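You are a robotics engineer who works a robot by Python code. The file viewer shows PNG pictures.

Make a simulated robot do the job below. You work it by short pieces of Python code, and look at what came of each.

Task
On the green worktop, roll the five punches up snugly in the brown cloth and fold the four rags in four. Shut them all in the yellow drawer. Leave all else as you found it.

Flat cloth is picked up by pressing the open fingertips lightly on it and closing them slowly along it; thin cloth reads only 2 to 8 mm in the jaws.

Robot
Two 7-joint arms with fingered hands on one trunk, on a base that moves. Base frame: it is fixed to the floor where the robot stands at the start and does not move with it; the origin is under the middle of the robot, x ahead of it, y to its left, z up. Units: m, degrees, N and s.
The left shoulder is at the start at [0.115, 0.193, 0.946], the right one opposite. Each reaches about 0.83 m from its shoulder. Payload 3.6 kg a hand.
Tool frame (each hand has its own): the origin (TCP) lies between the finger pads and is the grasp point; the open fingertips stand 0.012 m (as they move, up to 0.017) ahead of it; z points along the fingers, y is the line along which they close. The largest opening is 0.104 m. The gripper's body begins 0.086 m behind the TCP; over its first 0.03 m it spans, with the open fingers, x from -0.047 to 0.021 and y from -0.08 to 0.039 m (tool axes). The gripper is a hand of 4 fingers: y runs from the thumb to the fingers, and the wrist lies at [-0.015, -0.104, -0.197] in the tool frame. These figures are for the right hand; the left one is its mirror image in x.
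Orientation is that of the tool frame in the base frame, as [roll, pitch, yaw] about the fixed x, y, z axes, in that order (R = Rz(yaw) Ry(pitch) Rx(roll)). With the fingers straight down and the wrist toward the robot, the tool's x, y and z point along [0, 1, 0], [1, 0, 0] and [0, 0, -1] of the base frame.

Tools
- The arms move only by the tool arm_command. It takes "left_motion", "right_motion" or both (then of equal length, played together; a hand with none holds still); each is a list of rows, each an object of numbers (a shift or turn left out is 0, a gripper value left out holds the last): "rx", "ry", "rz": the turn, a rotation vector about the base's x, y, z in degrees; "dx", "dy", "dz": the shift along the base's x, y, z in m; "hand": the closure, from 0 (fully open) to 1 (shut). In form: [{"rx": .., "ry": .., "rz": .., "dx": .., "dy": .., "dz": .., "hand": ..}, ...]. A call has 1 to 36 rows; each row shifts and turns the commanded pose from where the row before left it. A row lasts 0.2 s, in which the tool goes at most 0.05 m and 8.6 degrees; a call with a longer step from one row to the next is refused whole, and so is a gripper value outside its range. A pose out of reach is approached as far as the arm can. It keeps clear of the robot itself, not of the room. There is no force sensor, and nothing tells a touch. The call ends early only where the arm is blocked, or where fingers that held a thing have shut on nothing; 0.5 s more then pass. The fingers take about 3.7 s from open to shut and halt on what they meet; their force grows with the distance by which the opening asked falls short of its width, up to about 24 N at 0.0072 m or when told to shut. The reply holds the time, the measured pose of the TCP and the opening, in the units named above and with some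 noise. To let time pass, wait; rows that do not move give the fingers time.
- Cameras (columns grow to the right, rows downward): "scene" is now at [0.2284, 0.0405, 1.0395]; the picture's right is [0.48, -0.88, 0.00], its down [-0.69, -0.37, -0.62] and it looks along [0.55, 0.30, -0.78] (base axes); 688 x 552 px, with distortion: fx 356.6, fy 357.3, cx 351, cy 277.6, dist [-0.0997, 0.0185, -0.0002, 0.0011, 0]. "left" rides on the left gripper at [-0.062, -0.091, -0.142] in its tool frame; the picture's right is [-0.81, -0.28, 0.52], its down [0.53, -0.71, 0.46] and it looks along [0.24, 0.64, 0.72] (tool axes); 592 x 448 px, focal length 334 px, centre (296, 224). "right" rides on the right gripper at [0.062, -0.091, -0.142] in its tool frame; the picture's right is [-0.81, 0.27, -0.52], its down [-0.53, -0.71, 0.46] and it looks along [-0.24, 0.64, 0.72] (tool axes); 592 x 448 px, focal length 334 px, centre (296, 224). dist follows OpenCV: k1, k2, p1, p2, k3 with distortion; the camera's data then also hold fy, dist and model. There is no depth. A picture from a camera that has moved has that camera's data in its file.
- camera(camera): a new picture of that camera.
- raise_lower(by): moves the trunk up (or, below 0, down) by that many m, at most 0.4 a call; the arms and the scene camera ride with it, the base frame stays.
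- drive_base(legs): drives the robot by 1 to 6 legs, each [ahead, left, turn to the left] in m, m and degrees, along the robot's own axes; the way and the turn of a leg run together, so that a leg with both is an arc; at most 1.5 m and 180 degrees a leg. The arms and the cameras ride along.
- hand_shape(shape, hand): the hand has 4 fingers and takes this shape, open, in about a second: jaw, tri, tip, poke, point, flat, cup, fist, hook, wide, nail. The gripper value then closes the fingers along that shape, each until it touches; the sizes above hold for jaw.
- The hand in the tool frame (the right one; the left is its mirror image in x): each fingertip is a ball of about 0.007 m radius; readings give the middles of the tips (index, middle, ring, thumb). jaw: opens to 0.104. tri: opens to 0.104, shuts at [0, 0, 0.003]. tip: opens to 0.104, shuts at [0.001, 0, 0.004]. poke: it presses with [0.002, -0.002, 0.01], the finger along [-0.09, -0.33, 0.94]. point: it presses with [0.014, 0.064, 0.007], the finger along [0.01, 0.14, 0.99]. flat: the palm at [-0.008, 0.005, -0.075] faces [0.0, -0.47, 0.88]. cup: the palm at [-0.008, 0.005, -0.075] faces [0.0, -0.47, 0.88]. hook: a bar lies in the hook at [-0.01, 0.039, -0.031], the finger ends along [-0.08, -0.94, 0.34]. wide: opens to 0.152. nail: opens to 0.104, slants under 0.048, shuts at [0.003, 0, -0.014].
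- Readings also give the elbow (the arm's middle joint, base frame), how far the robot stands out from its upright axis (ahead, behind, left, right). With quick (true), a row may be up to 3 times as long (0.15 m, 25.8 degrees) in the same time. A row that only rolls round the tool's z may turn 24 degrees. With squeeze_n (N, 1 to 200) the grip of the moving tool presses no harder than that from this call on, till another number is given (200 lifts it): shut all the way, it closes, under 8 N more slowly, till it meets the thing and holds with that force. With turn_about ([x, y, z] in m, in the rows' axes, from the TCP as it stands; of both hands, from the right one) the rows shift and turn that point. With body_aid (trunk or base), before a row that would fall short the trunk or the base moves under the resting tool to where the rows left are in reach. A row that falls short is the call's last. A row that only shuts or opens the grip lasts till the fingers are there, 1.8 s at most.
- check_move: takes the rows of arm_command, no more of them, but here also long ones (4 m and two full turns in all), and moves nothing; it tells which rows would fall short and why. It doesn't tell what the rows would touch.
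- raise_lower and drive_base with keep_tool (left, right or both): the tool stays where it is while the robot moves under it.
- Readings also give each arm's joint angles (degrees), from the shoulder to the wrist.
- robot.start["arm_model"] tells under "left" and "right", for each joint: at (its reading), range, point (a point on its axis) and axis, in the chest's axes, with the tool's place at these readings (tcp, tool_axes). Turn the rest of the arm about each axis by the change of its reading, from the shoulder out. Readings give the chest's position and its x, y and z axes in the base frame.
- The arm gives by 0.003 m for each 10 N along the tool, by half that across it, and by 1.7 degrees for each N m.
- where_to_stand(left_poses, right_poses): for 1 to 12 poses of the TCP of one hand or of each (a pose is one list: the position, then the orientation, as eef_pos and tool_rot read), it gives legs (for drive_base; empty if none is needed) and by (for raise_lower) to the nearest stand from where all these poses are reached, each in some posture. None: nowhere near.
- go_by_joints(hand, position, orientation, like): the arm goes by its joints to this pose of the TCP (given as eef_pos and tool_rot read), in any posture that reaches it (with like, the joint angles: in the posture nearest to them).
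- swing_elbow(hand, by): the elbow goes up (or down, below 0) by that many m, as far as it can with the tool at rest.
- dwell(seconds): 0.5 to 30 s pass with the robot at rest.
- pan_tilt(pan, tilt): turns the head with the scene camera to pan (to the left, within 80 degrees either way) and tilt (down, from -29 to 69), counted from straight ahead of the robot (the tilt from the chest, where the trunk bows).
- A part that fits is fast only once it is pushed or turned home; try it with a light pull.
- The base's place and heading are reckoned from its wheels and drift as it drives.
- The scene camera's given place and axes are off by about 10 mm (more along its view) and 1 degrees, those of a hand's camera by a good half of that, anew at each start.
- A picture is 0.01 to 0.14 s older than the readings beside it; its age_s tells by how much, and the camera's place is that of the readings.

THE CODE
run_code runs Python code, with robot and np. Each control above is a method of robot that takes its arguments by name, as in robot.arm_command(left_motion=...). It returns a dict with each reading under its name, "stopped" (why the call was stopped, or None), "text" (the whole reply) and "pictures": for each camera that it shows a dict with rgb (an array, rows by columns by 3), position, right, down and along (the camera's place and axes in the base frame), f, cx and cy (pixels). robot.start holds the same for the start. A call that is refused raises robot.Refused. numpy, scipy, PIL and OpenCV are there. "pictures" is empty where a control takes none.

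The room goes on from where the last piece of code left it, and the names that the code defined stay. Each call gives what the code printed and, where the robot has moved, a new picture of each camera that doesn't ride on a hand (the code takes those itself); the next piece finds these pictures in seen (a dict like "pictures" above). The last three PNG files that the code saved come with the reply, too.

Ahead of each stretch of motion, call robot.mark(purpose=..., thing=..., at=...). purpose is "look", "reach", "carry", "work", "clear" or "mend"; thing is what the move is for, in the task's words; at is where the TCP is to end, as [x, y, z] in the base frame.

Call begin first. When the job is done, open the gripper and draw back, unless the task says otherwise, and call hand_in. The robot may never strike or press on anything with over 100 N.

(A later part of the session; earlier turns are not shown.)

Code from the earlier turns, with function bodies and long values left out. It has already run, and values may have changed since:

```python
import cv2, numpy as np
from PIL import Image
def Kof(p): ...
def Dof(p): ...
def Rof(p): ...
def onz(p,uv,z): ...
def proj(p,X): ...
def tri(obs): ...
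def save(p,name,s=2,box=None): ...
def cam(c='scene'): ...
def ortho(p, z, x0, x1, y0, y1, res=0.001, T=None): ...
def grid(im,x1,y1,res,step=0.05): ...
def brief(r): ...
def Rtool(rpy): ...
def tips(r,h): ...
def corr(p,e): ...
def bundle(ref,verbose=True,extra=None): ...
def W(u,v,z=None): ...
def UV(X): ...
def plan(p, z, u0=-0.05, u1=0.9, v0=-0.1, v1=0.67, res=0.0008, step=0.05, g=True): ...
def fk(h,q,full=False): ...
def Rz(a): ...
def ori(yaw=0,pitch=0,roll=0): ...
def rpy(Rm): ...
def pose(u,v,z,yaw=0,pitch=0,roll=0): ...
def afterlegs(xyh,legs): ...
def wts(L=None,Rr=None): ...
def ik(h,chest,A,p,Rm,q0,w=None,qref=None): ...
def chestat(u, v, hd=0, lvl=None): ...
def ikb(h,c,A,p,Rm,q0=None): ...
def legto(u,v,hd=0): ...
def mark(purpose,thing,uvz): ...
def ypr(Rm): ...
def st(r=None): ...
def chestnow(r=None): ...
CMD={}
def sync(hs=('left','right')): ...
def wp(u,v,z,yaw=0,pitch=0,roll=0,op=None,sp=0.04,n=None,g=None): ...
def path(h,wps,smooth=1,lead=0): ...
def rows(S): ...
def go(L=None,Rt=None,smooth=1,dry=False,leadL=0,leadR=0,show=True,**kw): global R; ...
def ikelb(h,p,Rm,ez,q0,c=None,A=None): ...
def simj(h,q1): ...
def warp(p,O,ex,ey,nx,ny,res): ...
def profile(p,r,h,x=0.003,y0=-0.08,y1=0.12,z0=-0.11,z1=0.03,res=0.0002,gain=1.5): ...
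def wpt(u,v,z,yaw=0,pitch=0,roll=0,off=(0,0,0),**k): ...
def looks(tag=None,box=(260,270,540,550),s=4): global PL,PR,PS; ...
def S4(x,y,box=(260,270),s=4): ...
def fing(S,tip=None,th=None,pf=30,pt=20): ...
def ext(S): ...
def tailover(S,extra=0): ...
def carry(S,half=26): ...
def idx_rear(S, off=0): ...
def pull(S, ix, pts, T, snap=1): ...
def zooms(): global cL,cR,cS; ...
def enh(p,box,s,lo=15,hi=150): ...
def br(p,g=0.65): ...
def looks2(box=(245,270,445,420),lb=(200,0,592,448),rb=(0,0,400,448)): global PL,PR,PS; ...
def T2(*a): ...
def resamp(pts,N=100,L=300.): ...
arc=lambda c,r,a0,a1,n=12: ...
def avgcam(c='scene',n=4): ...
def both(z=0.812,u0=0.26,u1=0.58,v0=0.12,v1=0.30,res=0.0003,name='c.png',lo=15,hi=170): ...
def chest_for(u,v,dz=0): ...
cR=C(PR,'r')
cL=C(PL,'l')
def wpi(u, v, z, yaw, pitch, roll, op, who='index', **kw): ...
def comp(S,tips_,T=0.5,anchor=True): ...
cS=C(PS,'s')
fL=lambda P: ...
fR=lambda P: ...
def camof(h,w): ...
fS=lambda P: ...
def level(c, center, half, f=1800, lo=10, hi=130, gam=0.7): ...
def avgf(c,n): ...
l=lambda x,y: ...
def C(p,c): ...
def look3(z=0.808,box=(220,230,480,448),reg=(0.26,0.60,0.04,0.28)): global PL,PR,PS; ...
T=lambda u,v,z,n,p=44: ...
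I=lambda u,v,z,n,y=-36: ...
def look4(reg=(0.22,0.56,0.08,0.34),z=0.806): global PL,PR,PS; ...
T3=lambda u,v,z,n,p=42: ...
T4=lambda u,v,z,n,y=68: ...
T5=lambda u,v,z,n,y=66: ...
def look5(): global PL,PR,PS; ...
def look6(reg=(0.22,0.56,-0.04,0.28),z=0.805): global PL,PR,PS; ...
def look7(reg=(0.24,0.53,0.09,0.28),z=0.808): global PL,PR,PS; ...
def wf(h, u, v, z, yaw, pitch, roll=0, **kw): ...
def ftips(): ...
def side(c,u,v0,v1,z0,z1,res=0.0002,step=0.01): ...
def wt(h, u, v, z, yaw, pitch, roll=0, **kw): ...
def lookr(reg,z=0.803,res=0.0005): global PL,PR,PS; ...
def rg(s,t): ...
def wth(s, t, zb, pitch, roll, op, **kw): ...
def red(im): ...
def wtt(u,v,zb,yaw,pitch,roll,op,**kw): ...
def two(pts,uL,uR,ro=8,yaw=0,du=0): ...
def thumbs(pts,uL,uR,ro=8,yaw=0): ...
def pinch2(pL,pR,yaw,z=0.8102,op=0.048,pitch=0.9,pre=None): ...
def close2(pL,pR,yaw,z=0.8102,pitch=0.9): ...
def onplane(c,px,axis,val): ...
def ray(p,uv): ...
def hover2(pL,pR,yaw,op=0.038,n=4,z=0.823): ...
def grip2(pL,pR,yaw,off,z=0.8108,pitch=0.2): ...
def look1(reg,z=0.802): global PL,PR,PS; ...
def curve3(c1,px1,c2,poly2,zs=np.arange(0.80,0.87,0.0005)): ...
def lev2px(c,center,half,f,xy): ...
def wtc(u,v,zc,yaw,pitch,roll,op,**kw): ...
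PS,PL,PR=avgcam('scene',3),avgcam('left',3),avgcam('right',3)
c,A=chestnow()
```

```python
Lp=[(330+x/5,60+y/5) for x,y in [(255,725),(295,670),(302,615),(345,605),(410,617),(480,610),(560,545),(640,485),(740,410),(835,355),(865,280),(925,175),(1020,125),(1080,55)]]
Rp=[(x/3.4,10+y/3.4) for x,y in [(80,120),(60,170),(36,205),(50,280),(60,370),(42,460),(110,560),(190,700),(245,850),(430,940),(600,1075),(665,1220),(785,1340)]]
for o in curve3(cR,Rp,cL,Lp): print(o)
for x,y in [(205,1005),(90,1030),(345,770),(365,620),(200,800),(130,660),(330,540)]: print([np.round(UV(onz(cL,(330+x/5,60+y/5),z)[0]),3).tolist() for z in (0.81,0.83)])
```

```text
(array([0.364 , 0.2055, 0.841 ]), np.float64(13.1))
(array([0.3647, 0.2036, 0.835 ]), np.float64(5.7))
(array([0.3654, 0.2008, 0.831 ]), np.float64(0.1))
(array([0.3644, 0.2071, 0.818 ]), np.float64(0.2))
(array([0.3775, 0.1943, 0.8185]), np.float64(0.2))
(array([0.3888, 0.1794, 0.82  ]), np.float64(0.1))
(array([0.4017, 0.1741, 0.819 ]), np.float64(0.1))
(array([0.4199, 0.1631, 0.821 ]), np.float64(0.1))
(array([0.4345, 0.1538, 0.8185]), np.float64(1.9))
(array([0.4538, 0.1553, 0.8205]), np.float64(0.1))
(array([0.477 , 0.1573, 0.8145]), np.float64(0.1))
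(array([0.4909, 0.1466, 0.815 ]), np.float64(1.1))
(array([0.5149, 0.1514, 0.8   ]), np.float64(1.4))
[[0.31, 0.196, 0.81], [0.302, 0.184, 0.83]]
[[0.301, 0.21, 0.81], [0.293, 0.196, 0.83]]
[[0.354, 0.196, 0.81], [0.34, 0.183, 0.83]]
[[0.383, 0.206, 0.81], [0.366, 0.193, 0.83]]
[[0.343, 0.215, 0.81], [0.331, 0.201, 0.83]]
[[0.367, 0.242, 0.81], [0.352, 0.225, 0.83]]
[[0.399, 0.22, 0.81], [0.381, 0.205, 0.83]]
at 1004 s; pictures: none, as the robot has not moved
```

```python
mark('reach','brown cloth',(0.372,0.21,0.826))
go(L=[wtc(0.335,0.18,0.856,-26,10,8,0.036,n=4),wtc(0.363,0.182,0.834,-16,12,8,0.034,n=3),wtc(0.365,0.186,0.8225,-16,12,8,0.034,n=2),wtc(0.370,0.203,0.8225,-16,12,8,0.034,n=3)],
   Rt=[wt('right',0.50,0.27,0.895,10,14,4,n=5)],squeeze_n=8)
ftips();PL0=avgcam('left',1)
try: go(L=[wp(0.372,0.211,0.8262,-16,10,8,g=1,n=8),wp(0.372,0.211,0.8262,-16,10,8,g=1,n=2)],smooth=0,squeeze_n=8)
except RuntimeError as e: print(e)
ftips()
PS,PL,PR=avgcam('scene',1),avgcam('left',1),avgcam('right',1);zooms()
save(np.hstack([br(PL0)['rgb'],br(PL)['rgb']]),'a.png',1.5)
```

```text
left uvz [0.377  0.2263 0.8303] ypr [-16.1  12.2   8. ] open 0.0354 tip q [ 61.  36. -73. 102.  11. -48.  64.] elb [ 0.06 -0.05  1.04]
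right uvz [0.5507 0.2339 0.8382] ypr [ 9.8 14.3  4. ] open 0.096 flat q [ 51.  43. -60. 109.   2. -58.  59.] elb [ 0.8  -0.09  1.04]
t 1007.0 base [ 0.4173 -0.2785] 0.3 chest [ 0.4148 -0.2511  1.2495]
 err left [ 1.2  1.3 -0.6] tips z [0.8239 0.8667 0.872  0.8148]
 err right [-0.3  0.2 -0.4] tips z [0.8775 0.8768 0.8807 0.8885]
left [[0.385, 0.2491, 0.8309], [0.3593, 0.2169, 0.8737], [0.3414, 0.2182, 0.879], [0.3701, 0.2031, 0.8218]]
right [[0.5224, 0.3168, 0.8845], [0.5433, 0.3322, 0.8838], [0.5663, 0.3259, 0.8877], [0.5004, 0.2704, 0.8955]]
left uvz [0.3724 0.2117 0.8261] ypr [-16.1  10.1   8.1] open 0.0 tip q [ 60.  38. -73. 104.  13. -49.  64.] elb [ 0.05 -0.06  1.05]
right uvz [0.5507 0.2339 0.8382] ypr [ 9.8 14.3  4. ] open 0.096 flat q [ 51.  43. -60. 109.   2. -58.  59.] elb [ 0.8  -0.09  1.04]
t 1009.5 base [ 0.4173 -0.2785] 0.3 chest [ 0.4148 -0.2511  1.2495]
 err left [ 0.4  0.7 -0.1] tips z [0.8162 0.8642 0.8695 0.8133]
left [[0.3757, 0.2179, 0.8232], [0.3544, 0.2036, 0.8712], [0.3363, 0.2056, 0.8765], [0.3709, 0.2051, 0.8203]]
right [[0.5225, 0.3167, 0.8845], [0.5433, 0.3322, 0.8838], [0.5664, 0.3259, 0.8877], [0.5005, 0.2703, 0.8955]]
at 1010 s; pictures: scene, a.png
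```

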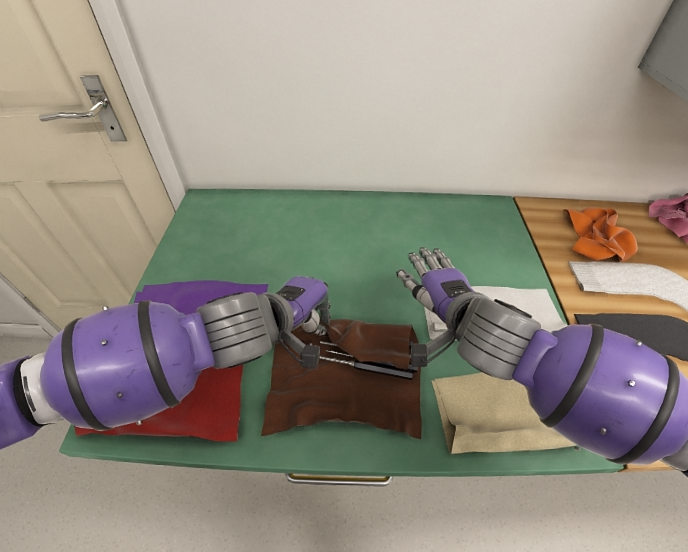

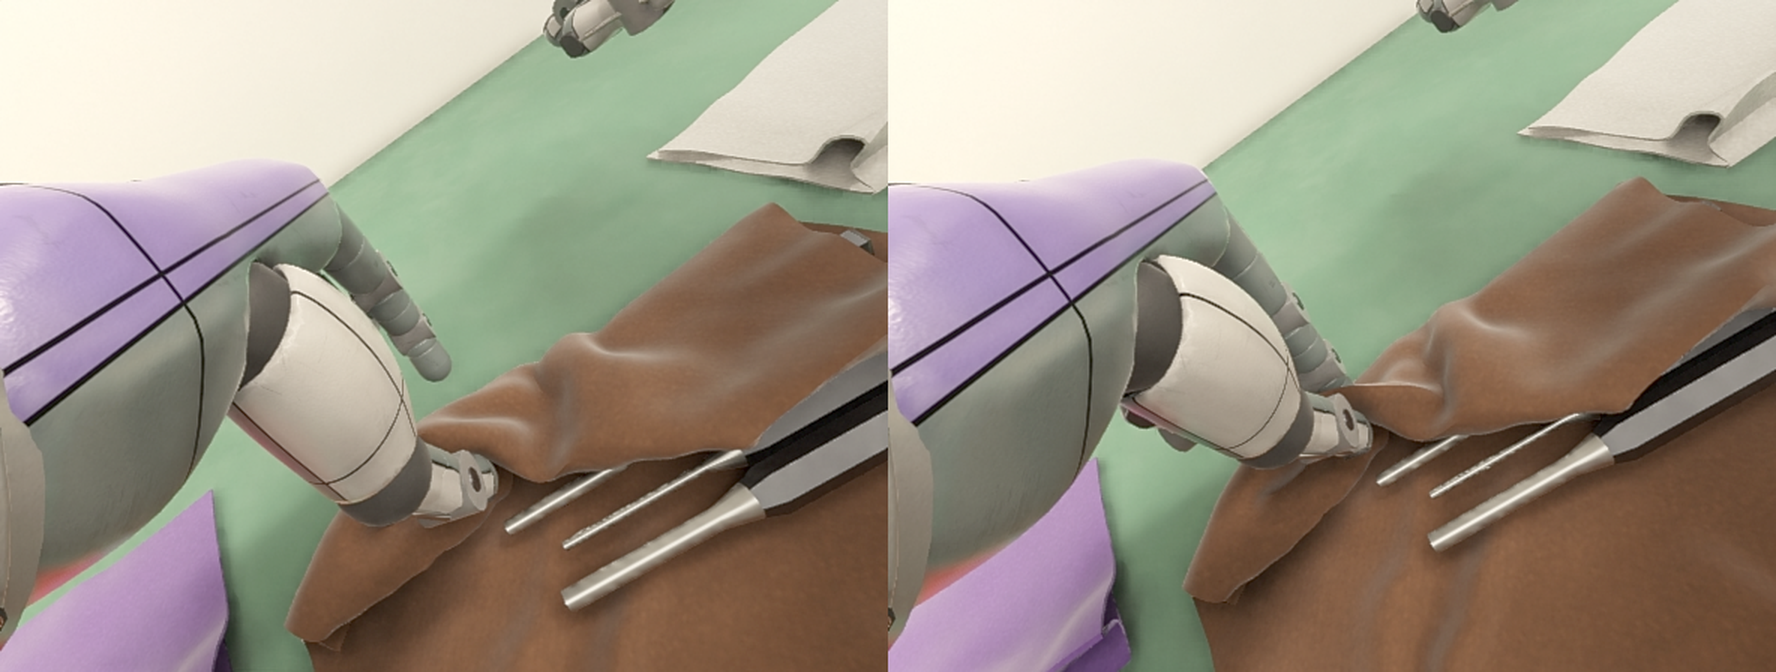

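```python
mark('work','brown cloth',(0.36,0.292,0.822))
try: go(L=[wp(0.371,0.216,0.845,-15,8,8,n=2),wp(0.368,0.245,0.868,-12,2,8,n=3),wp(0.363,0.278,0.850,-8,-6,8,n=3),wp(0.360,0.292,0.826,-6,-10,8,n=3)],squeeze_n=10)
except RuntimeError as e: print(e)
PS,PL,PR=avgcam('scene',1),avgcam('left',1),avgcam('right',1);zooms()
save(np.hstack([br(PL)['rgb'],br(PR)['rgb']]),'a.png',1.5);save(plan(br(cS),0.808,0.25,0.57,0.0,0.36,res=0.0004,step=0.02),'b.png',1.2)
```

```text
left uvz [0.3607 0.2927 0.8259] ypr [-6.2 -9.9  8.1] open 0.0 tip q [ 76.  23. -72.  74.  44. -59.  48.] elb [0.12 0.01 1.08]
right uvz [0.5507 0.2339 0.8383] ypr [ 9.8 14.3  4. ] open 0.096 flat q [ 51.  43. -60. 109.   2. -58.  59.] elb [ 0.8  -0.09  1.04]
t 1012.6 base [ 0.4173 -0.2785] 0.3 chest [ 0.4149 -0.2511  1.2492]
 err left [ 0.7  0.7 -0.1] tips z [0.8167 0.8753 0.8804 0.8164]
at 1013 s; pictures: scene, a.png, b.png
```

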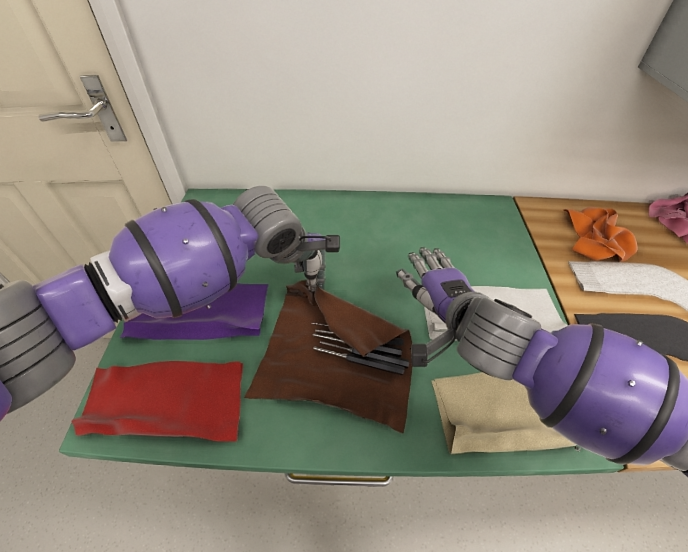

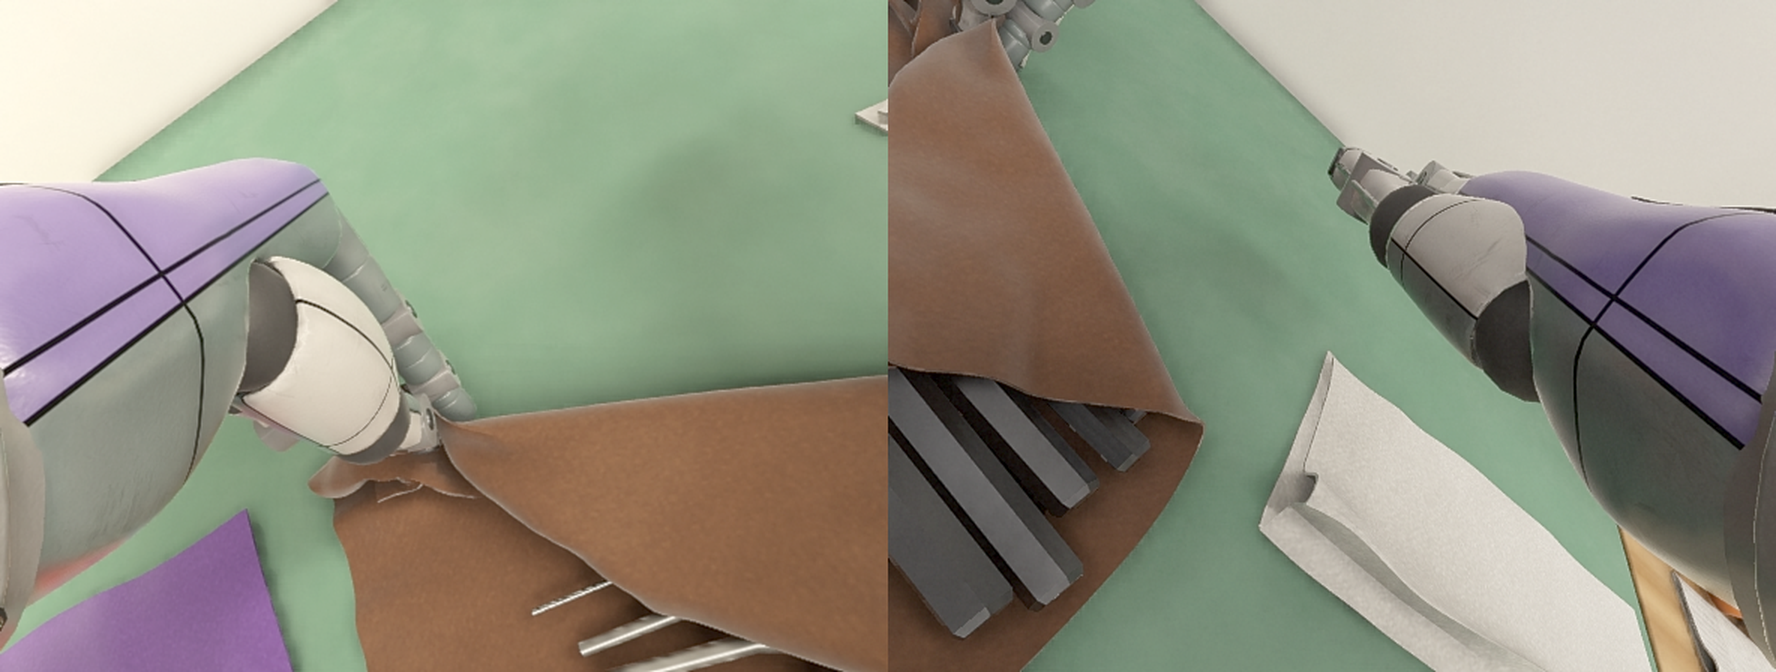

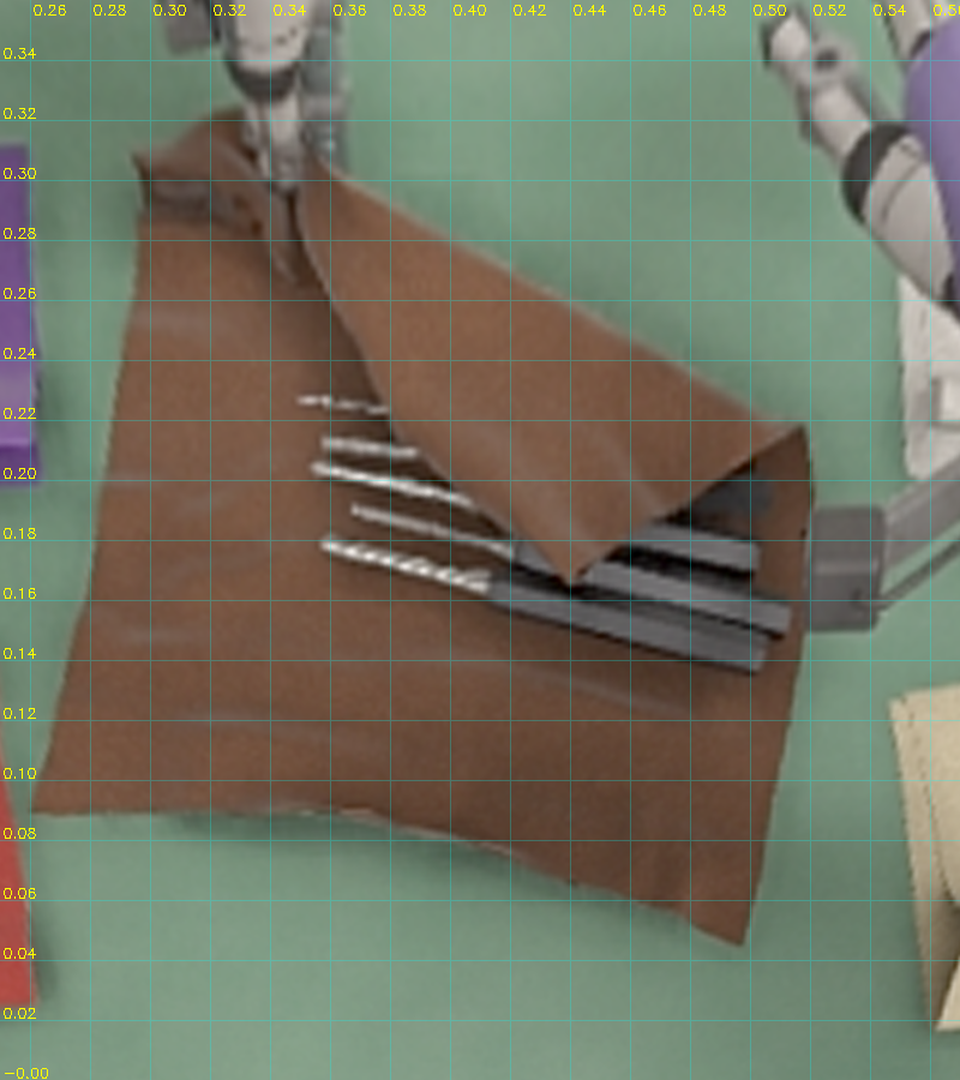

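```python
st()
lookr((0.2,0.62,0.0,0.38))
save(br(PS),'a.png',1.8)
```

```text
left uvz [0.3607 0.2927 0.8259] ypr [-6.2 -9.9  8.1] open 0.0 tip q [ 76.  23. -72.  74.  44. -59.  48.] elb [0.12 0.01 1.08]
right uvz [0.5507 0.2339 0.8383] ypr [ 9.8 14.3  4. ] open 0.096 flat q [ 51.  43. -60. 109.   2. -58.  59.] elb [ 0.8  -0.09  1.04]
t 1012.6 base [ 0.4173 -0.2785] 0.3 chest [ 0.4149 -0.2511  1.2492]
at 1013 s; pictures: b.png, c.png, a.png
```

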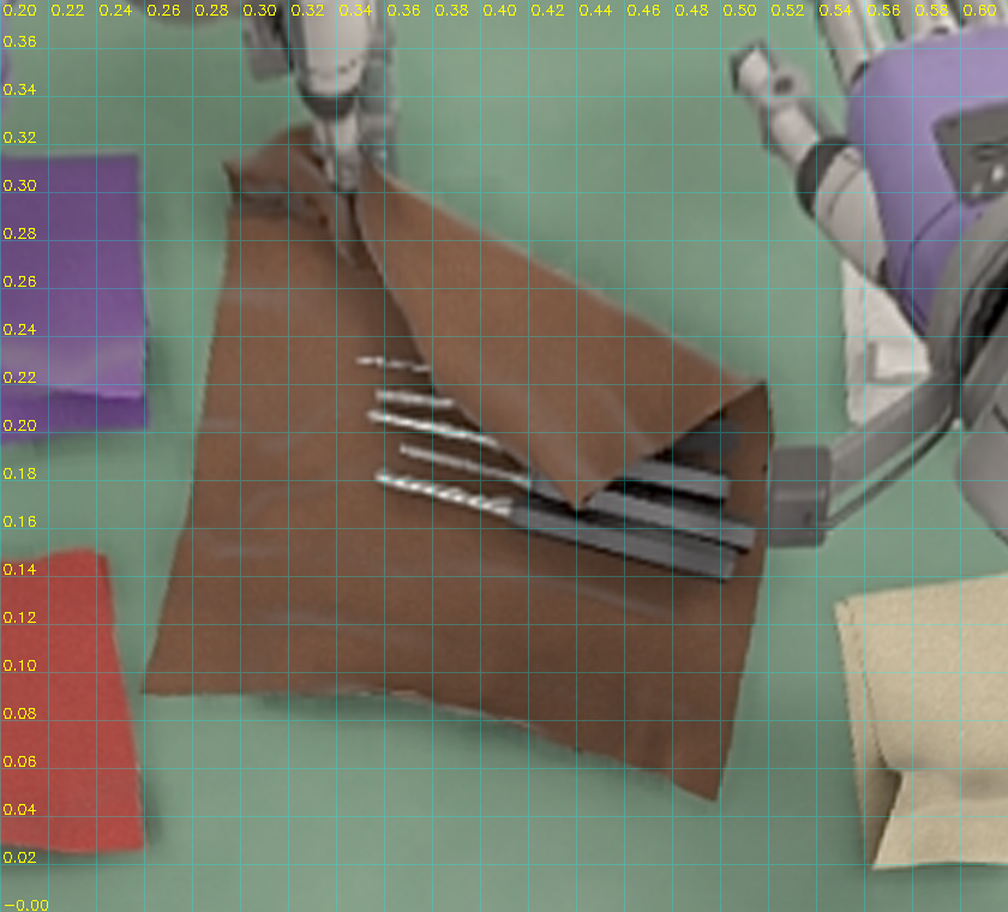

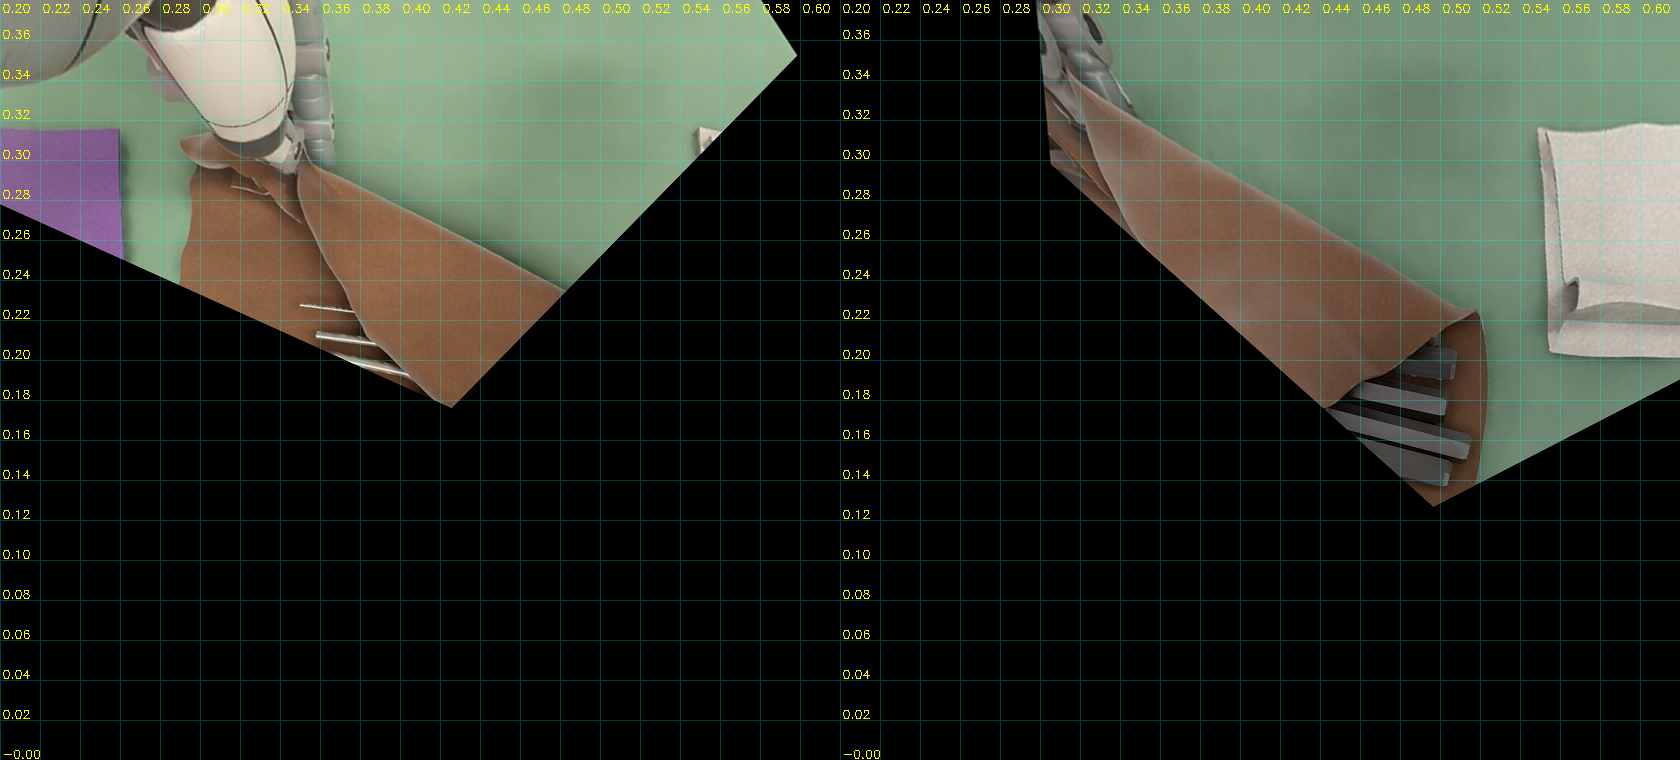

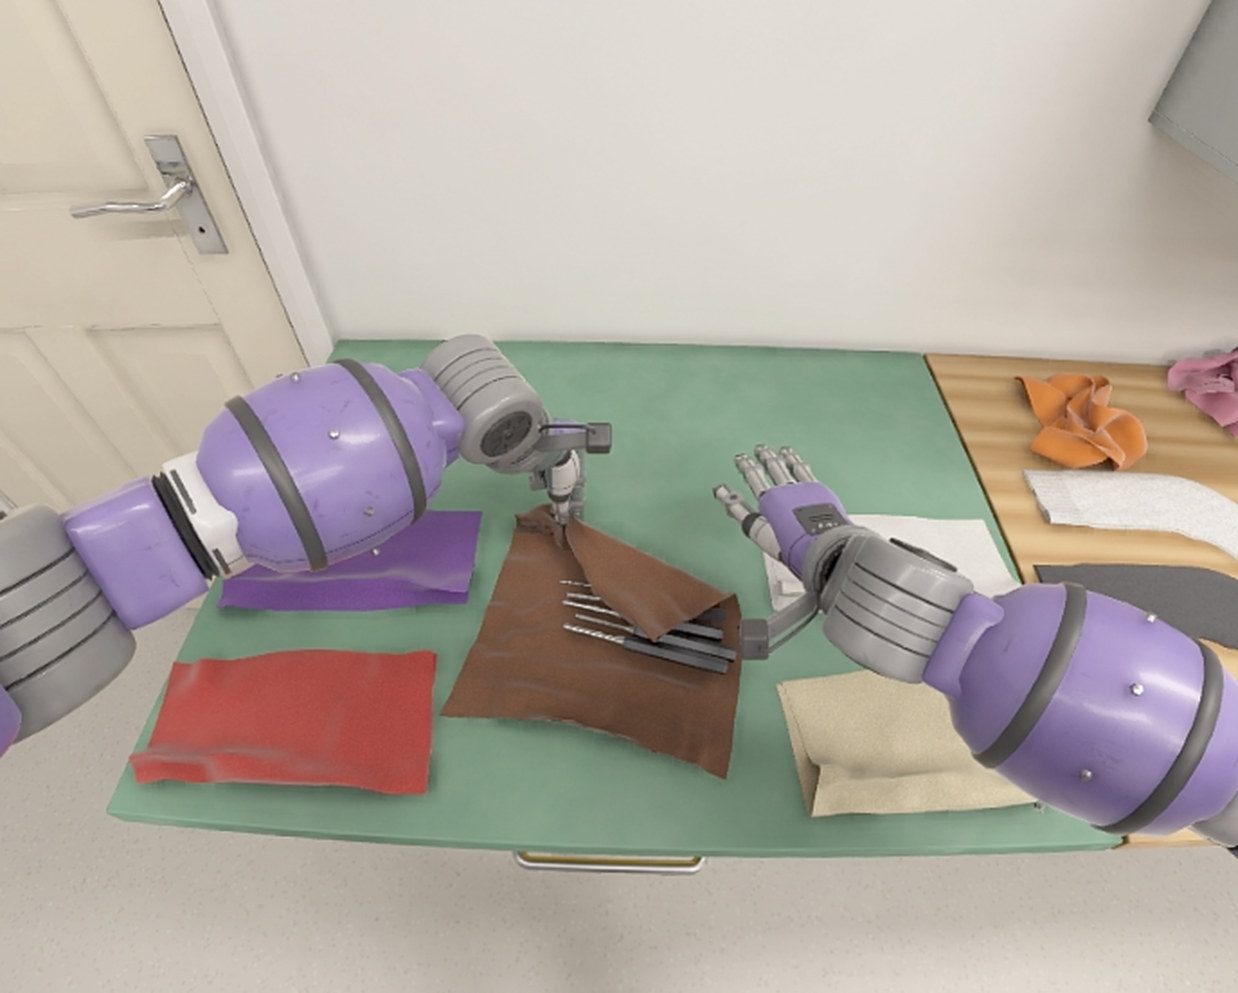

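```python
save(br(PR),'a.png',2.4)
save(br(PL),'b.png',2.4)
save(br(PS),'c.png',6,(260,260,440,400))
for c in (cS,cL,cR): print(UV(c['position']))
```

```text
[ 0.4211 -0.1117  1.3292]
[0.3882 0.2219 0.986 ]
[0.5027 0.0983 0.9487]
at 1013 s; pictures: a.png, b.png, c.png
```

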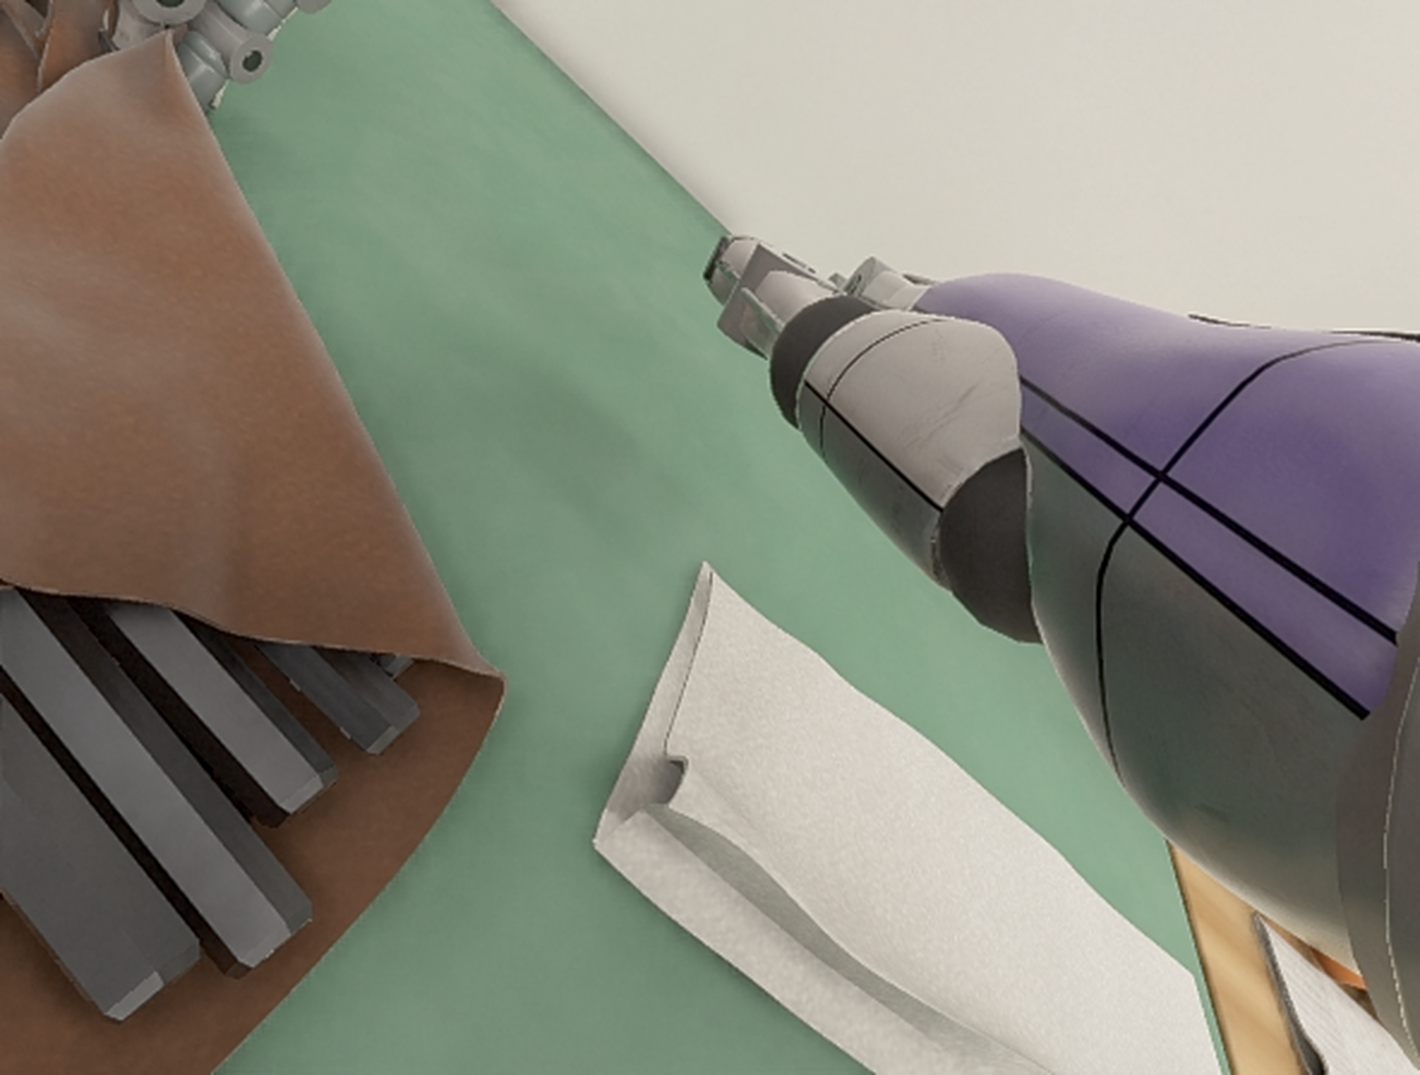

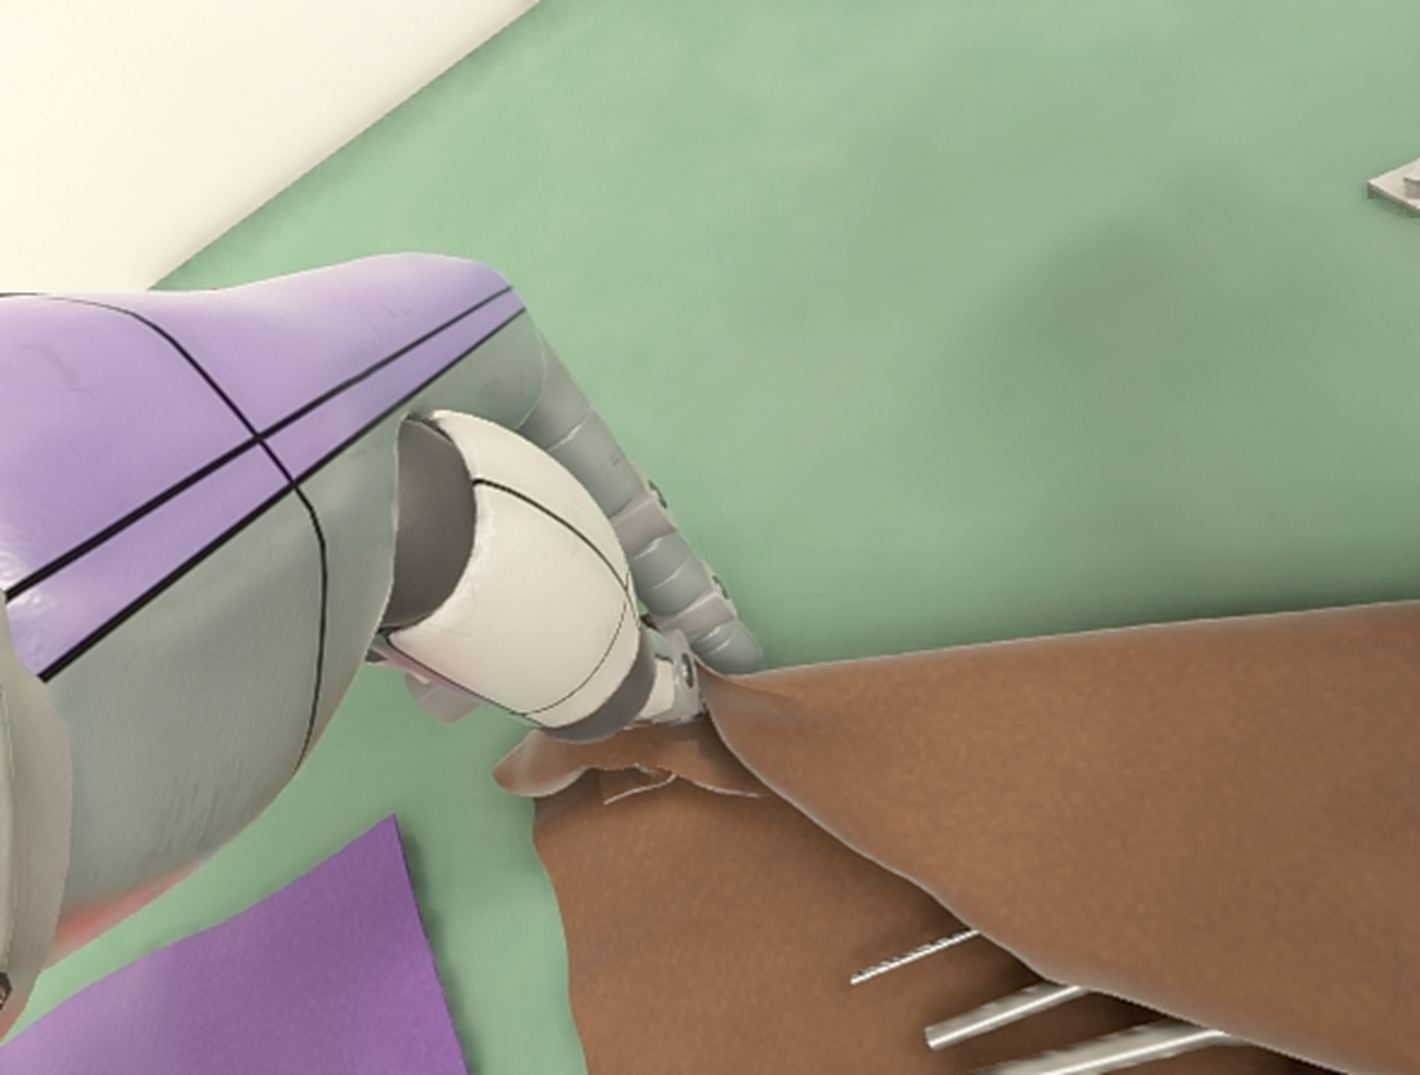

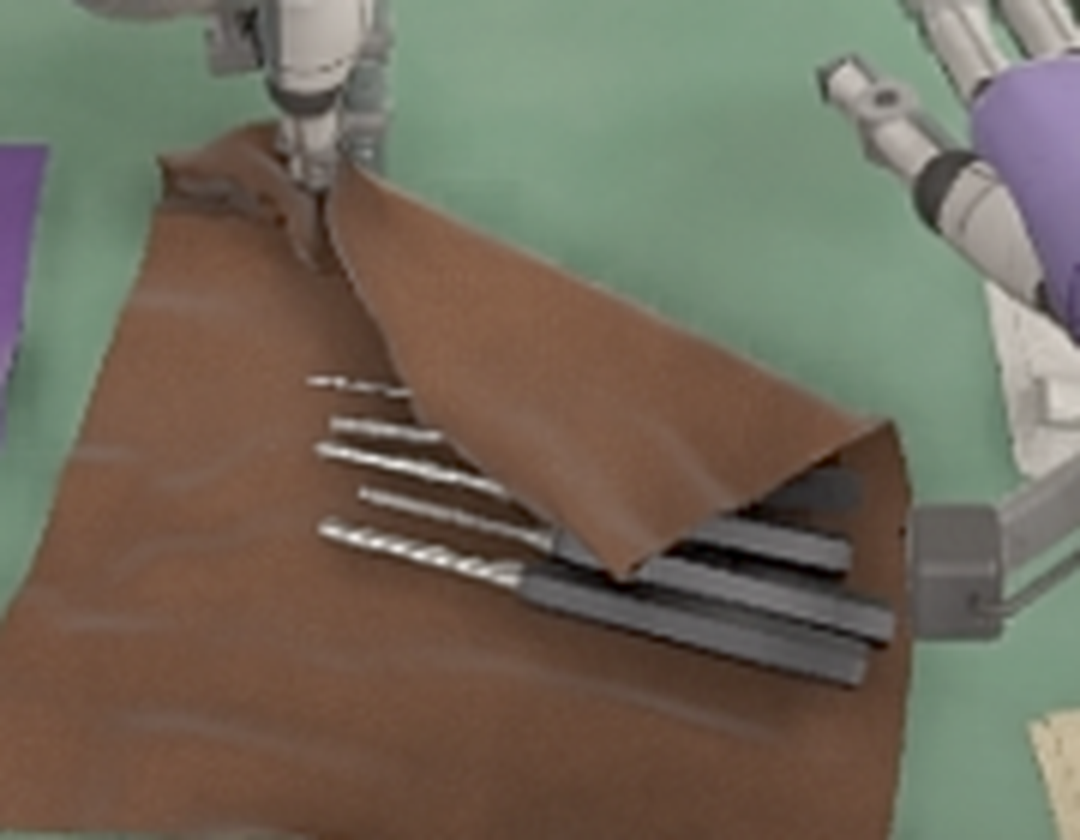

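```python
sc=lambda x,y:(260+x/6,260+y/6)
hemS=[sc(*p) for p in [(330,205),(330,230),(365,295),(390,350),(415,405),(460,455),(520,500),(570,540),(622,578)]]
hemL=[np.array(p)/2.4 for p in [(720,735),(770,790),(850,845),(920,880),(975,928),(1040,975),(1130,997),(1220,1030),(1340,1070)]]
for r in curve3(cL,hemL,cS,hemS): print(r)
edgeS=[sc(*p) for p in [(622,578),(680,535),(740,505),(800,465),(850,440),(890,423)]]
edgeR=[np.array(p)/2.4 for p in [(5,585),(170,607),(240,637),(340,648),(440,660),(503,680)]]
print()
for r in curve3(cR,edgeR,cS,edgeS): print(r)
print(UV(onz(cS,sc(622,578),0.817)[0]))
ftips()
```

```text
(array([0.3526, 0.2791, 0.822 ]), np.float64(0.1))
(array([0.3569, 0.2635, 0.8225]), np.float64(0.1))
(array([0.3657, 0.2467, 0.8225]), np.float64(0.1))
(array([0.3729, 0.2363, 0.811 ]), np.float64(0.0))
(array([0.3775, 0.2245, 0.815 ]), np.float64(0.0))
(array([0.383 , 0.2134, 0.815 ]), np.float64(0.1))
(array([0.3941, 0.2037, 0.8085]), np.float64(0.0))
(array([0.4032, 0.1943, 0.8115]), np.float64(0.1))
(array([0.4143, 0.1837, 0.8145]), np.float64(0.1))

(array([0.4496, 0.1671, 0.819 ]), np.float64(0.1))
(array([0.4672, 0.1769, 0.8235]), np.float64(0.0))
(array([0.4749, 0.1885, 0.8105]), np.float64(0.1))
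(array([0.4887, 0.1978, 0.8125]), np.float64(0.1))
(array([0.5043, 0.2027, 0.8215]), np.float64(0.0))
(array([0.5165, 0.2097, 0.82  ]), np.float64(0.7))
[0.4407 0.1605 0.817 ]
left [[0.364, 0.292, 0.8237], [0.3449, 0.3023, 0.8823], [0.3264, 0.3026, 0.8874], [0.35, 0.2918, 0.8234]]
right [[0.5225, 0.3167, 0.8846], [0.5433, 0.3322, 0.8839], [0.5664, 0.3259, 0.8878], [0.5005, 0.2703, 0.8956]]
at 1013 s; pictures: none, as the robot has not moved
```

```python
mark('mend','brown cloth: corner folded over the punches',(0.445,0.184,0.826))
go(L=[wp(0.3607,0.290,0.824,-10,-10,20,n=4)],Rt=[wp(0.53,0.205,0.862,36,6,0,n=4)])
R=robot.hand_shape(shape='tip',hand='right');sync(['right']);CMD['right'][2]=0
go(Rt=[wp(0.47,0.187,0.858,66,1,-6,op=0.055,n=5),wp(0.445,0.184,0.842,77,0,-8,op=0.038,n=4),wp(0.445,0.184,0.842,77,0,-8,n=2)],squeeze_n=7)
ftips()
lookr((0.3,0.58,0.08,0.34),z=0.817)
```

```text
left uvz [0.3618 0.2907 0.8237] ypr [-10.  -10.   19.9] open 0.0 tip q [ 72.  26. -67.  72.  57. -51.  38.] elb [0.11 0.   1.07]
right uvz [0.5298 0.2053 0.8614] ypr [36.1  6.2  0.3] open 0.096 flat q [ 66.  52. -70. 109.  40. -43.  29.] elb [ 0.83 -0.07  1.1 ]
t 1013.9 base [ 0.4173 -0.2785] 0.3 chest [ 0.415  -0.2509  1.2489]
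 err left [ 1.1  0.7 -0.3] tips z [0.8152 0.8685 0.87   0.8121]
 err right [-0.2  0.3 -0.6] tips z [0.889  0.8851 0.889  0.9076]
left uvz [0.3617 0.2906 0.8235] ypr [-10.  -10.   19.8] open 0.0 tip q [ 73.  27. -68.  72.  58. -50.  39.] elb [0.1  0.   1.07]
right uvz [0.4454 0.1841 0.8418] ypr [77.1  0.1 -7.9] open 0.0365 tip q [ 78.  35. -80.  85.  92. -51. -36.] elb [0.76 0.   1.1 ]
t 1017.5 base [ 0.4173 -0.2785] 0.3 chest [ 0.4149 -0.2509  1.2489]
 err right [ 0.4  0.1 -0.2] tips z [0.831  0.8794 0.8868 0.833 ]
left [[0.3653, 0.2898, 0.822], [0.3353, 0.3025, 0.8754], [0.3163, 0.3036, 0.8769], [0.3516, 0.2899, 0.8189]]
right [[0.4215, 0.1887, 0.838], [0.4527, 0.1986, 0.8864], [0.4596, 0.2139, 0.8938], [0.4704, 0.1782, 0.84]]
at 1017 s; pictures: scene, a.png, b.png, c.png
```

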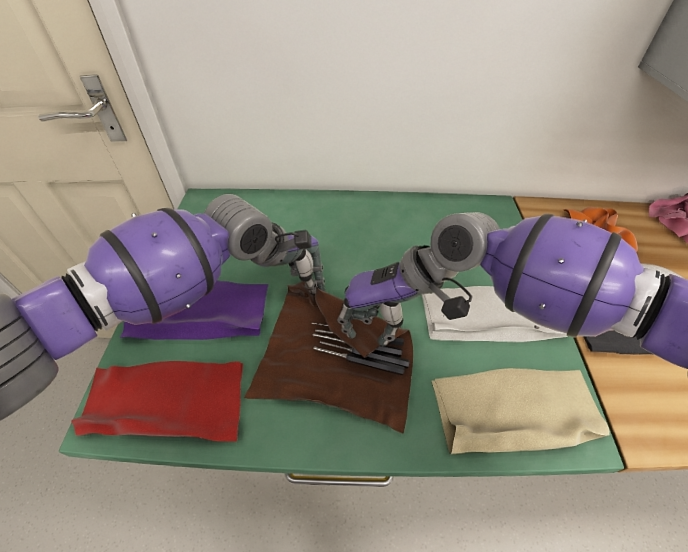

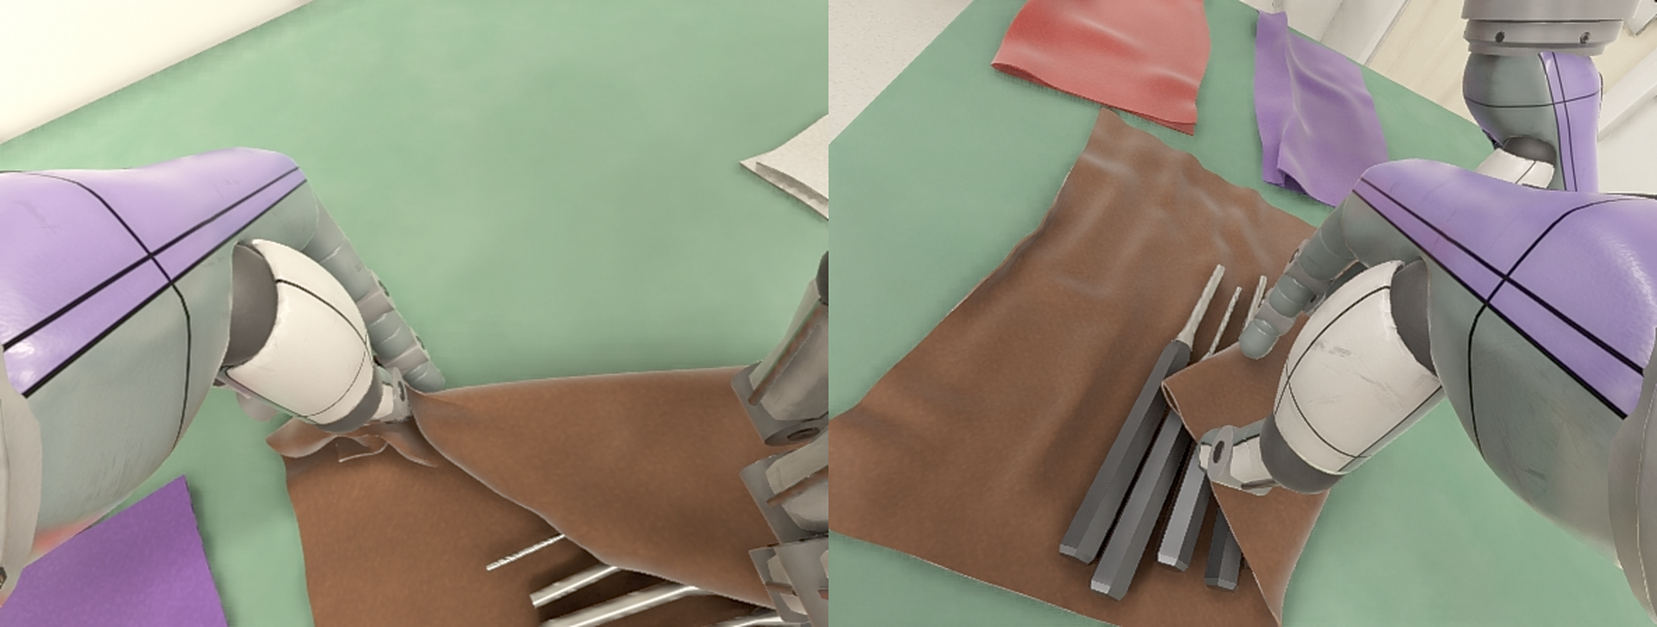

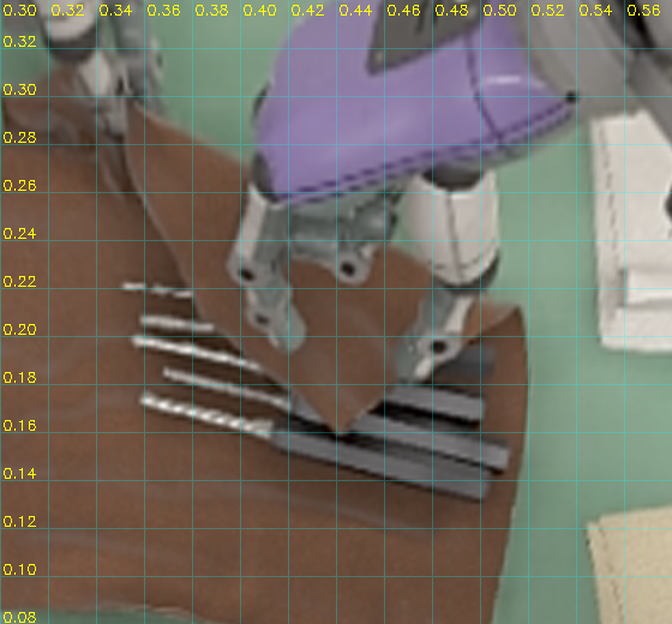

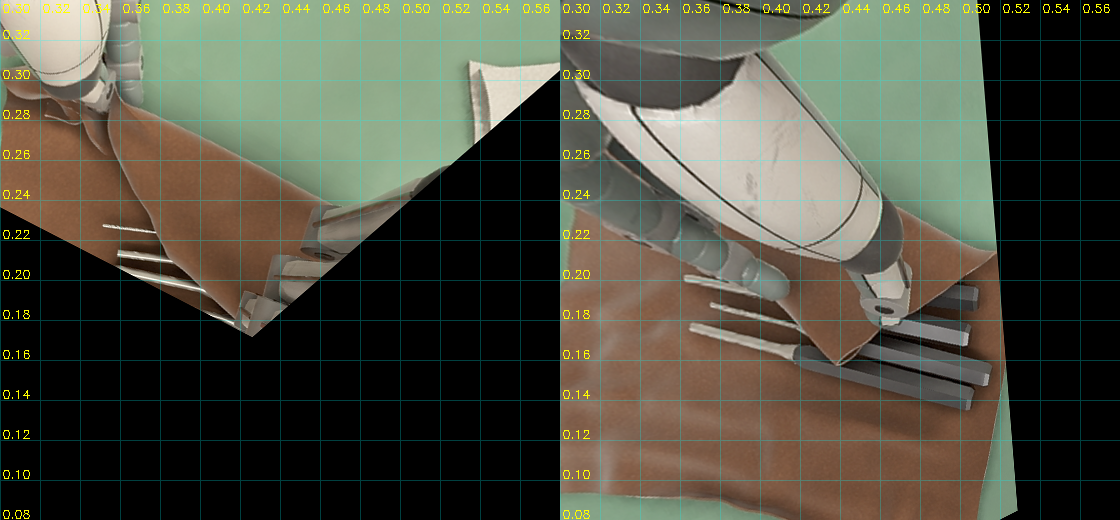

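```python
save(br(PR),'a.png',5,(140,170,380,440))
print(UV(cR['position']))
```

```text
[0.5285 0.1243 0.9912]
at 1017 s; pictures: a.png
```

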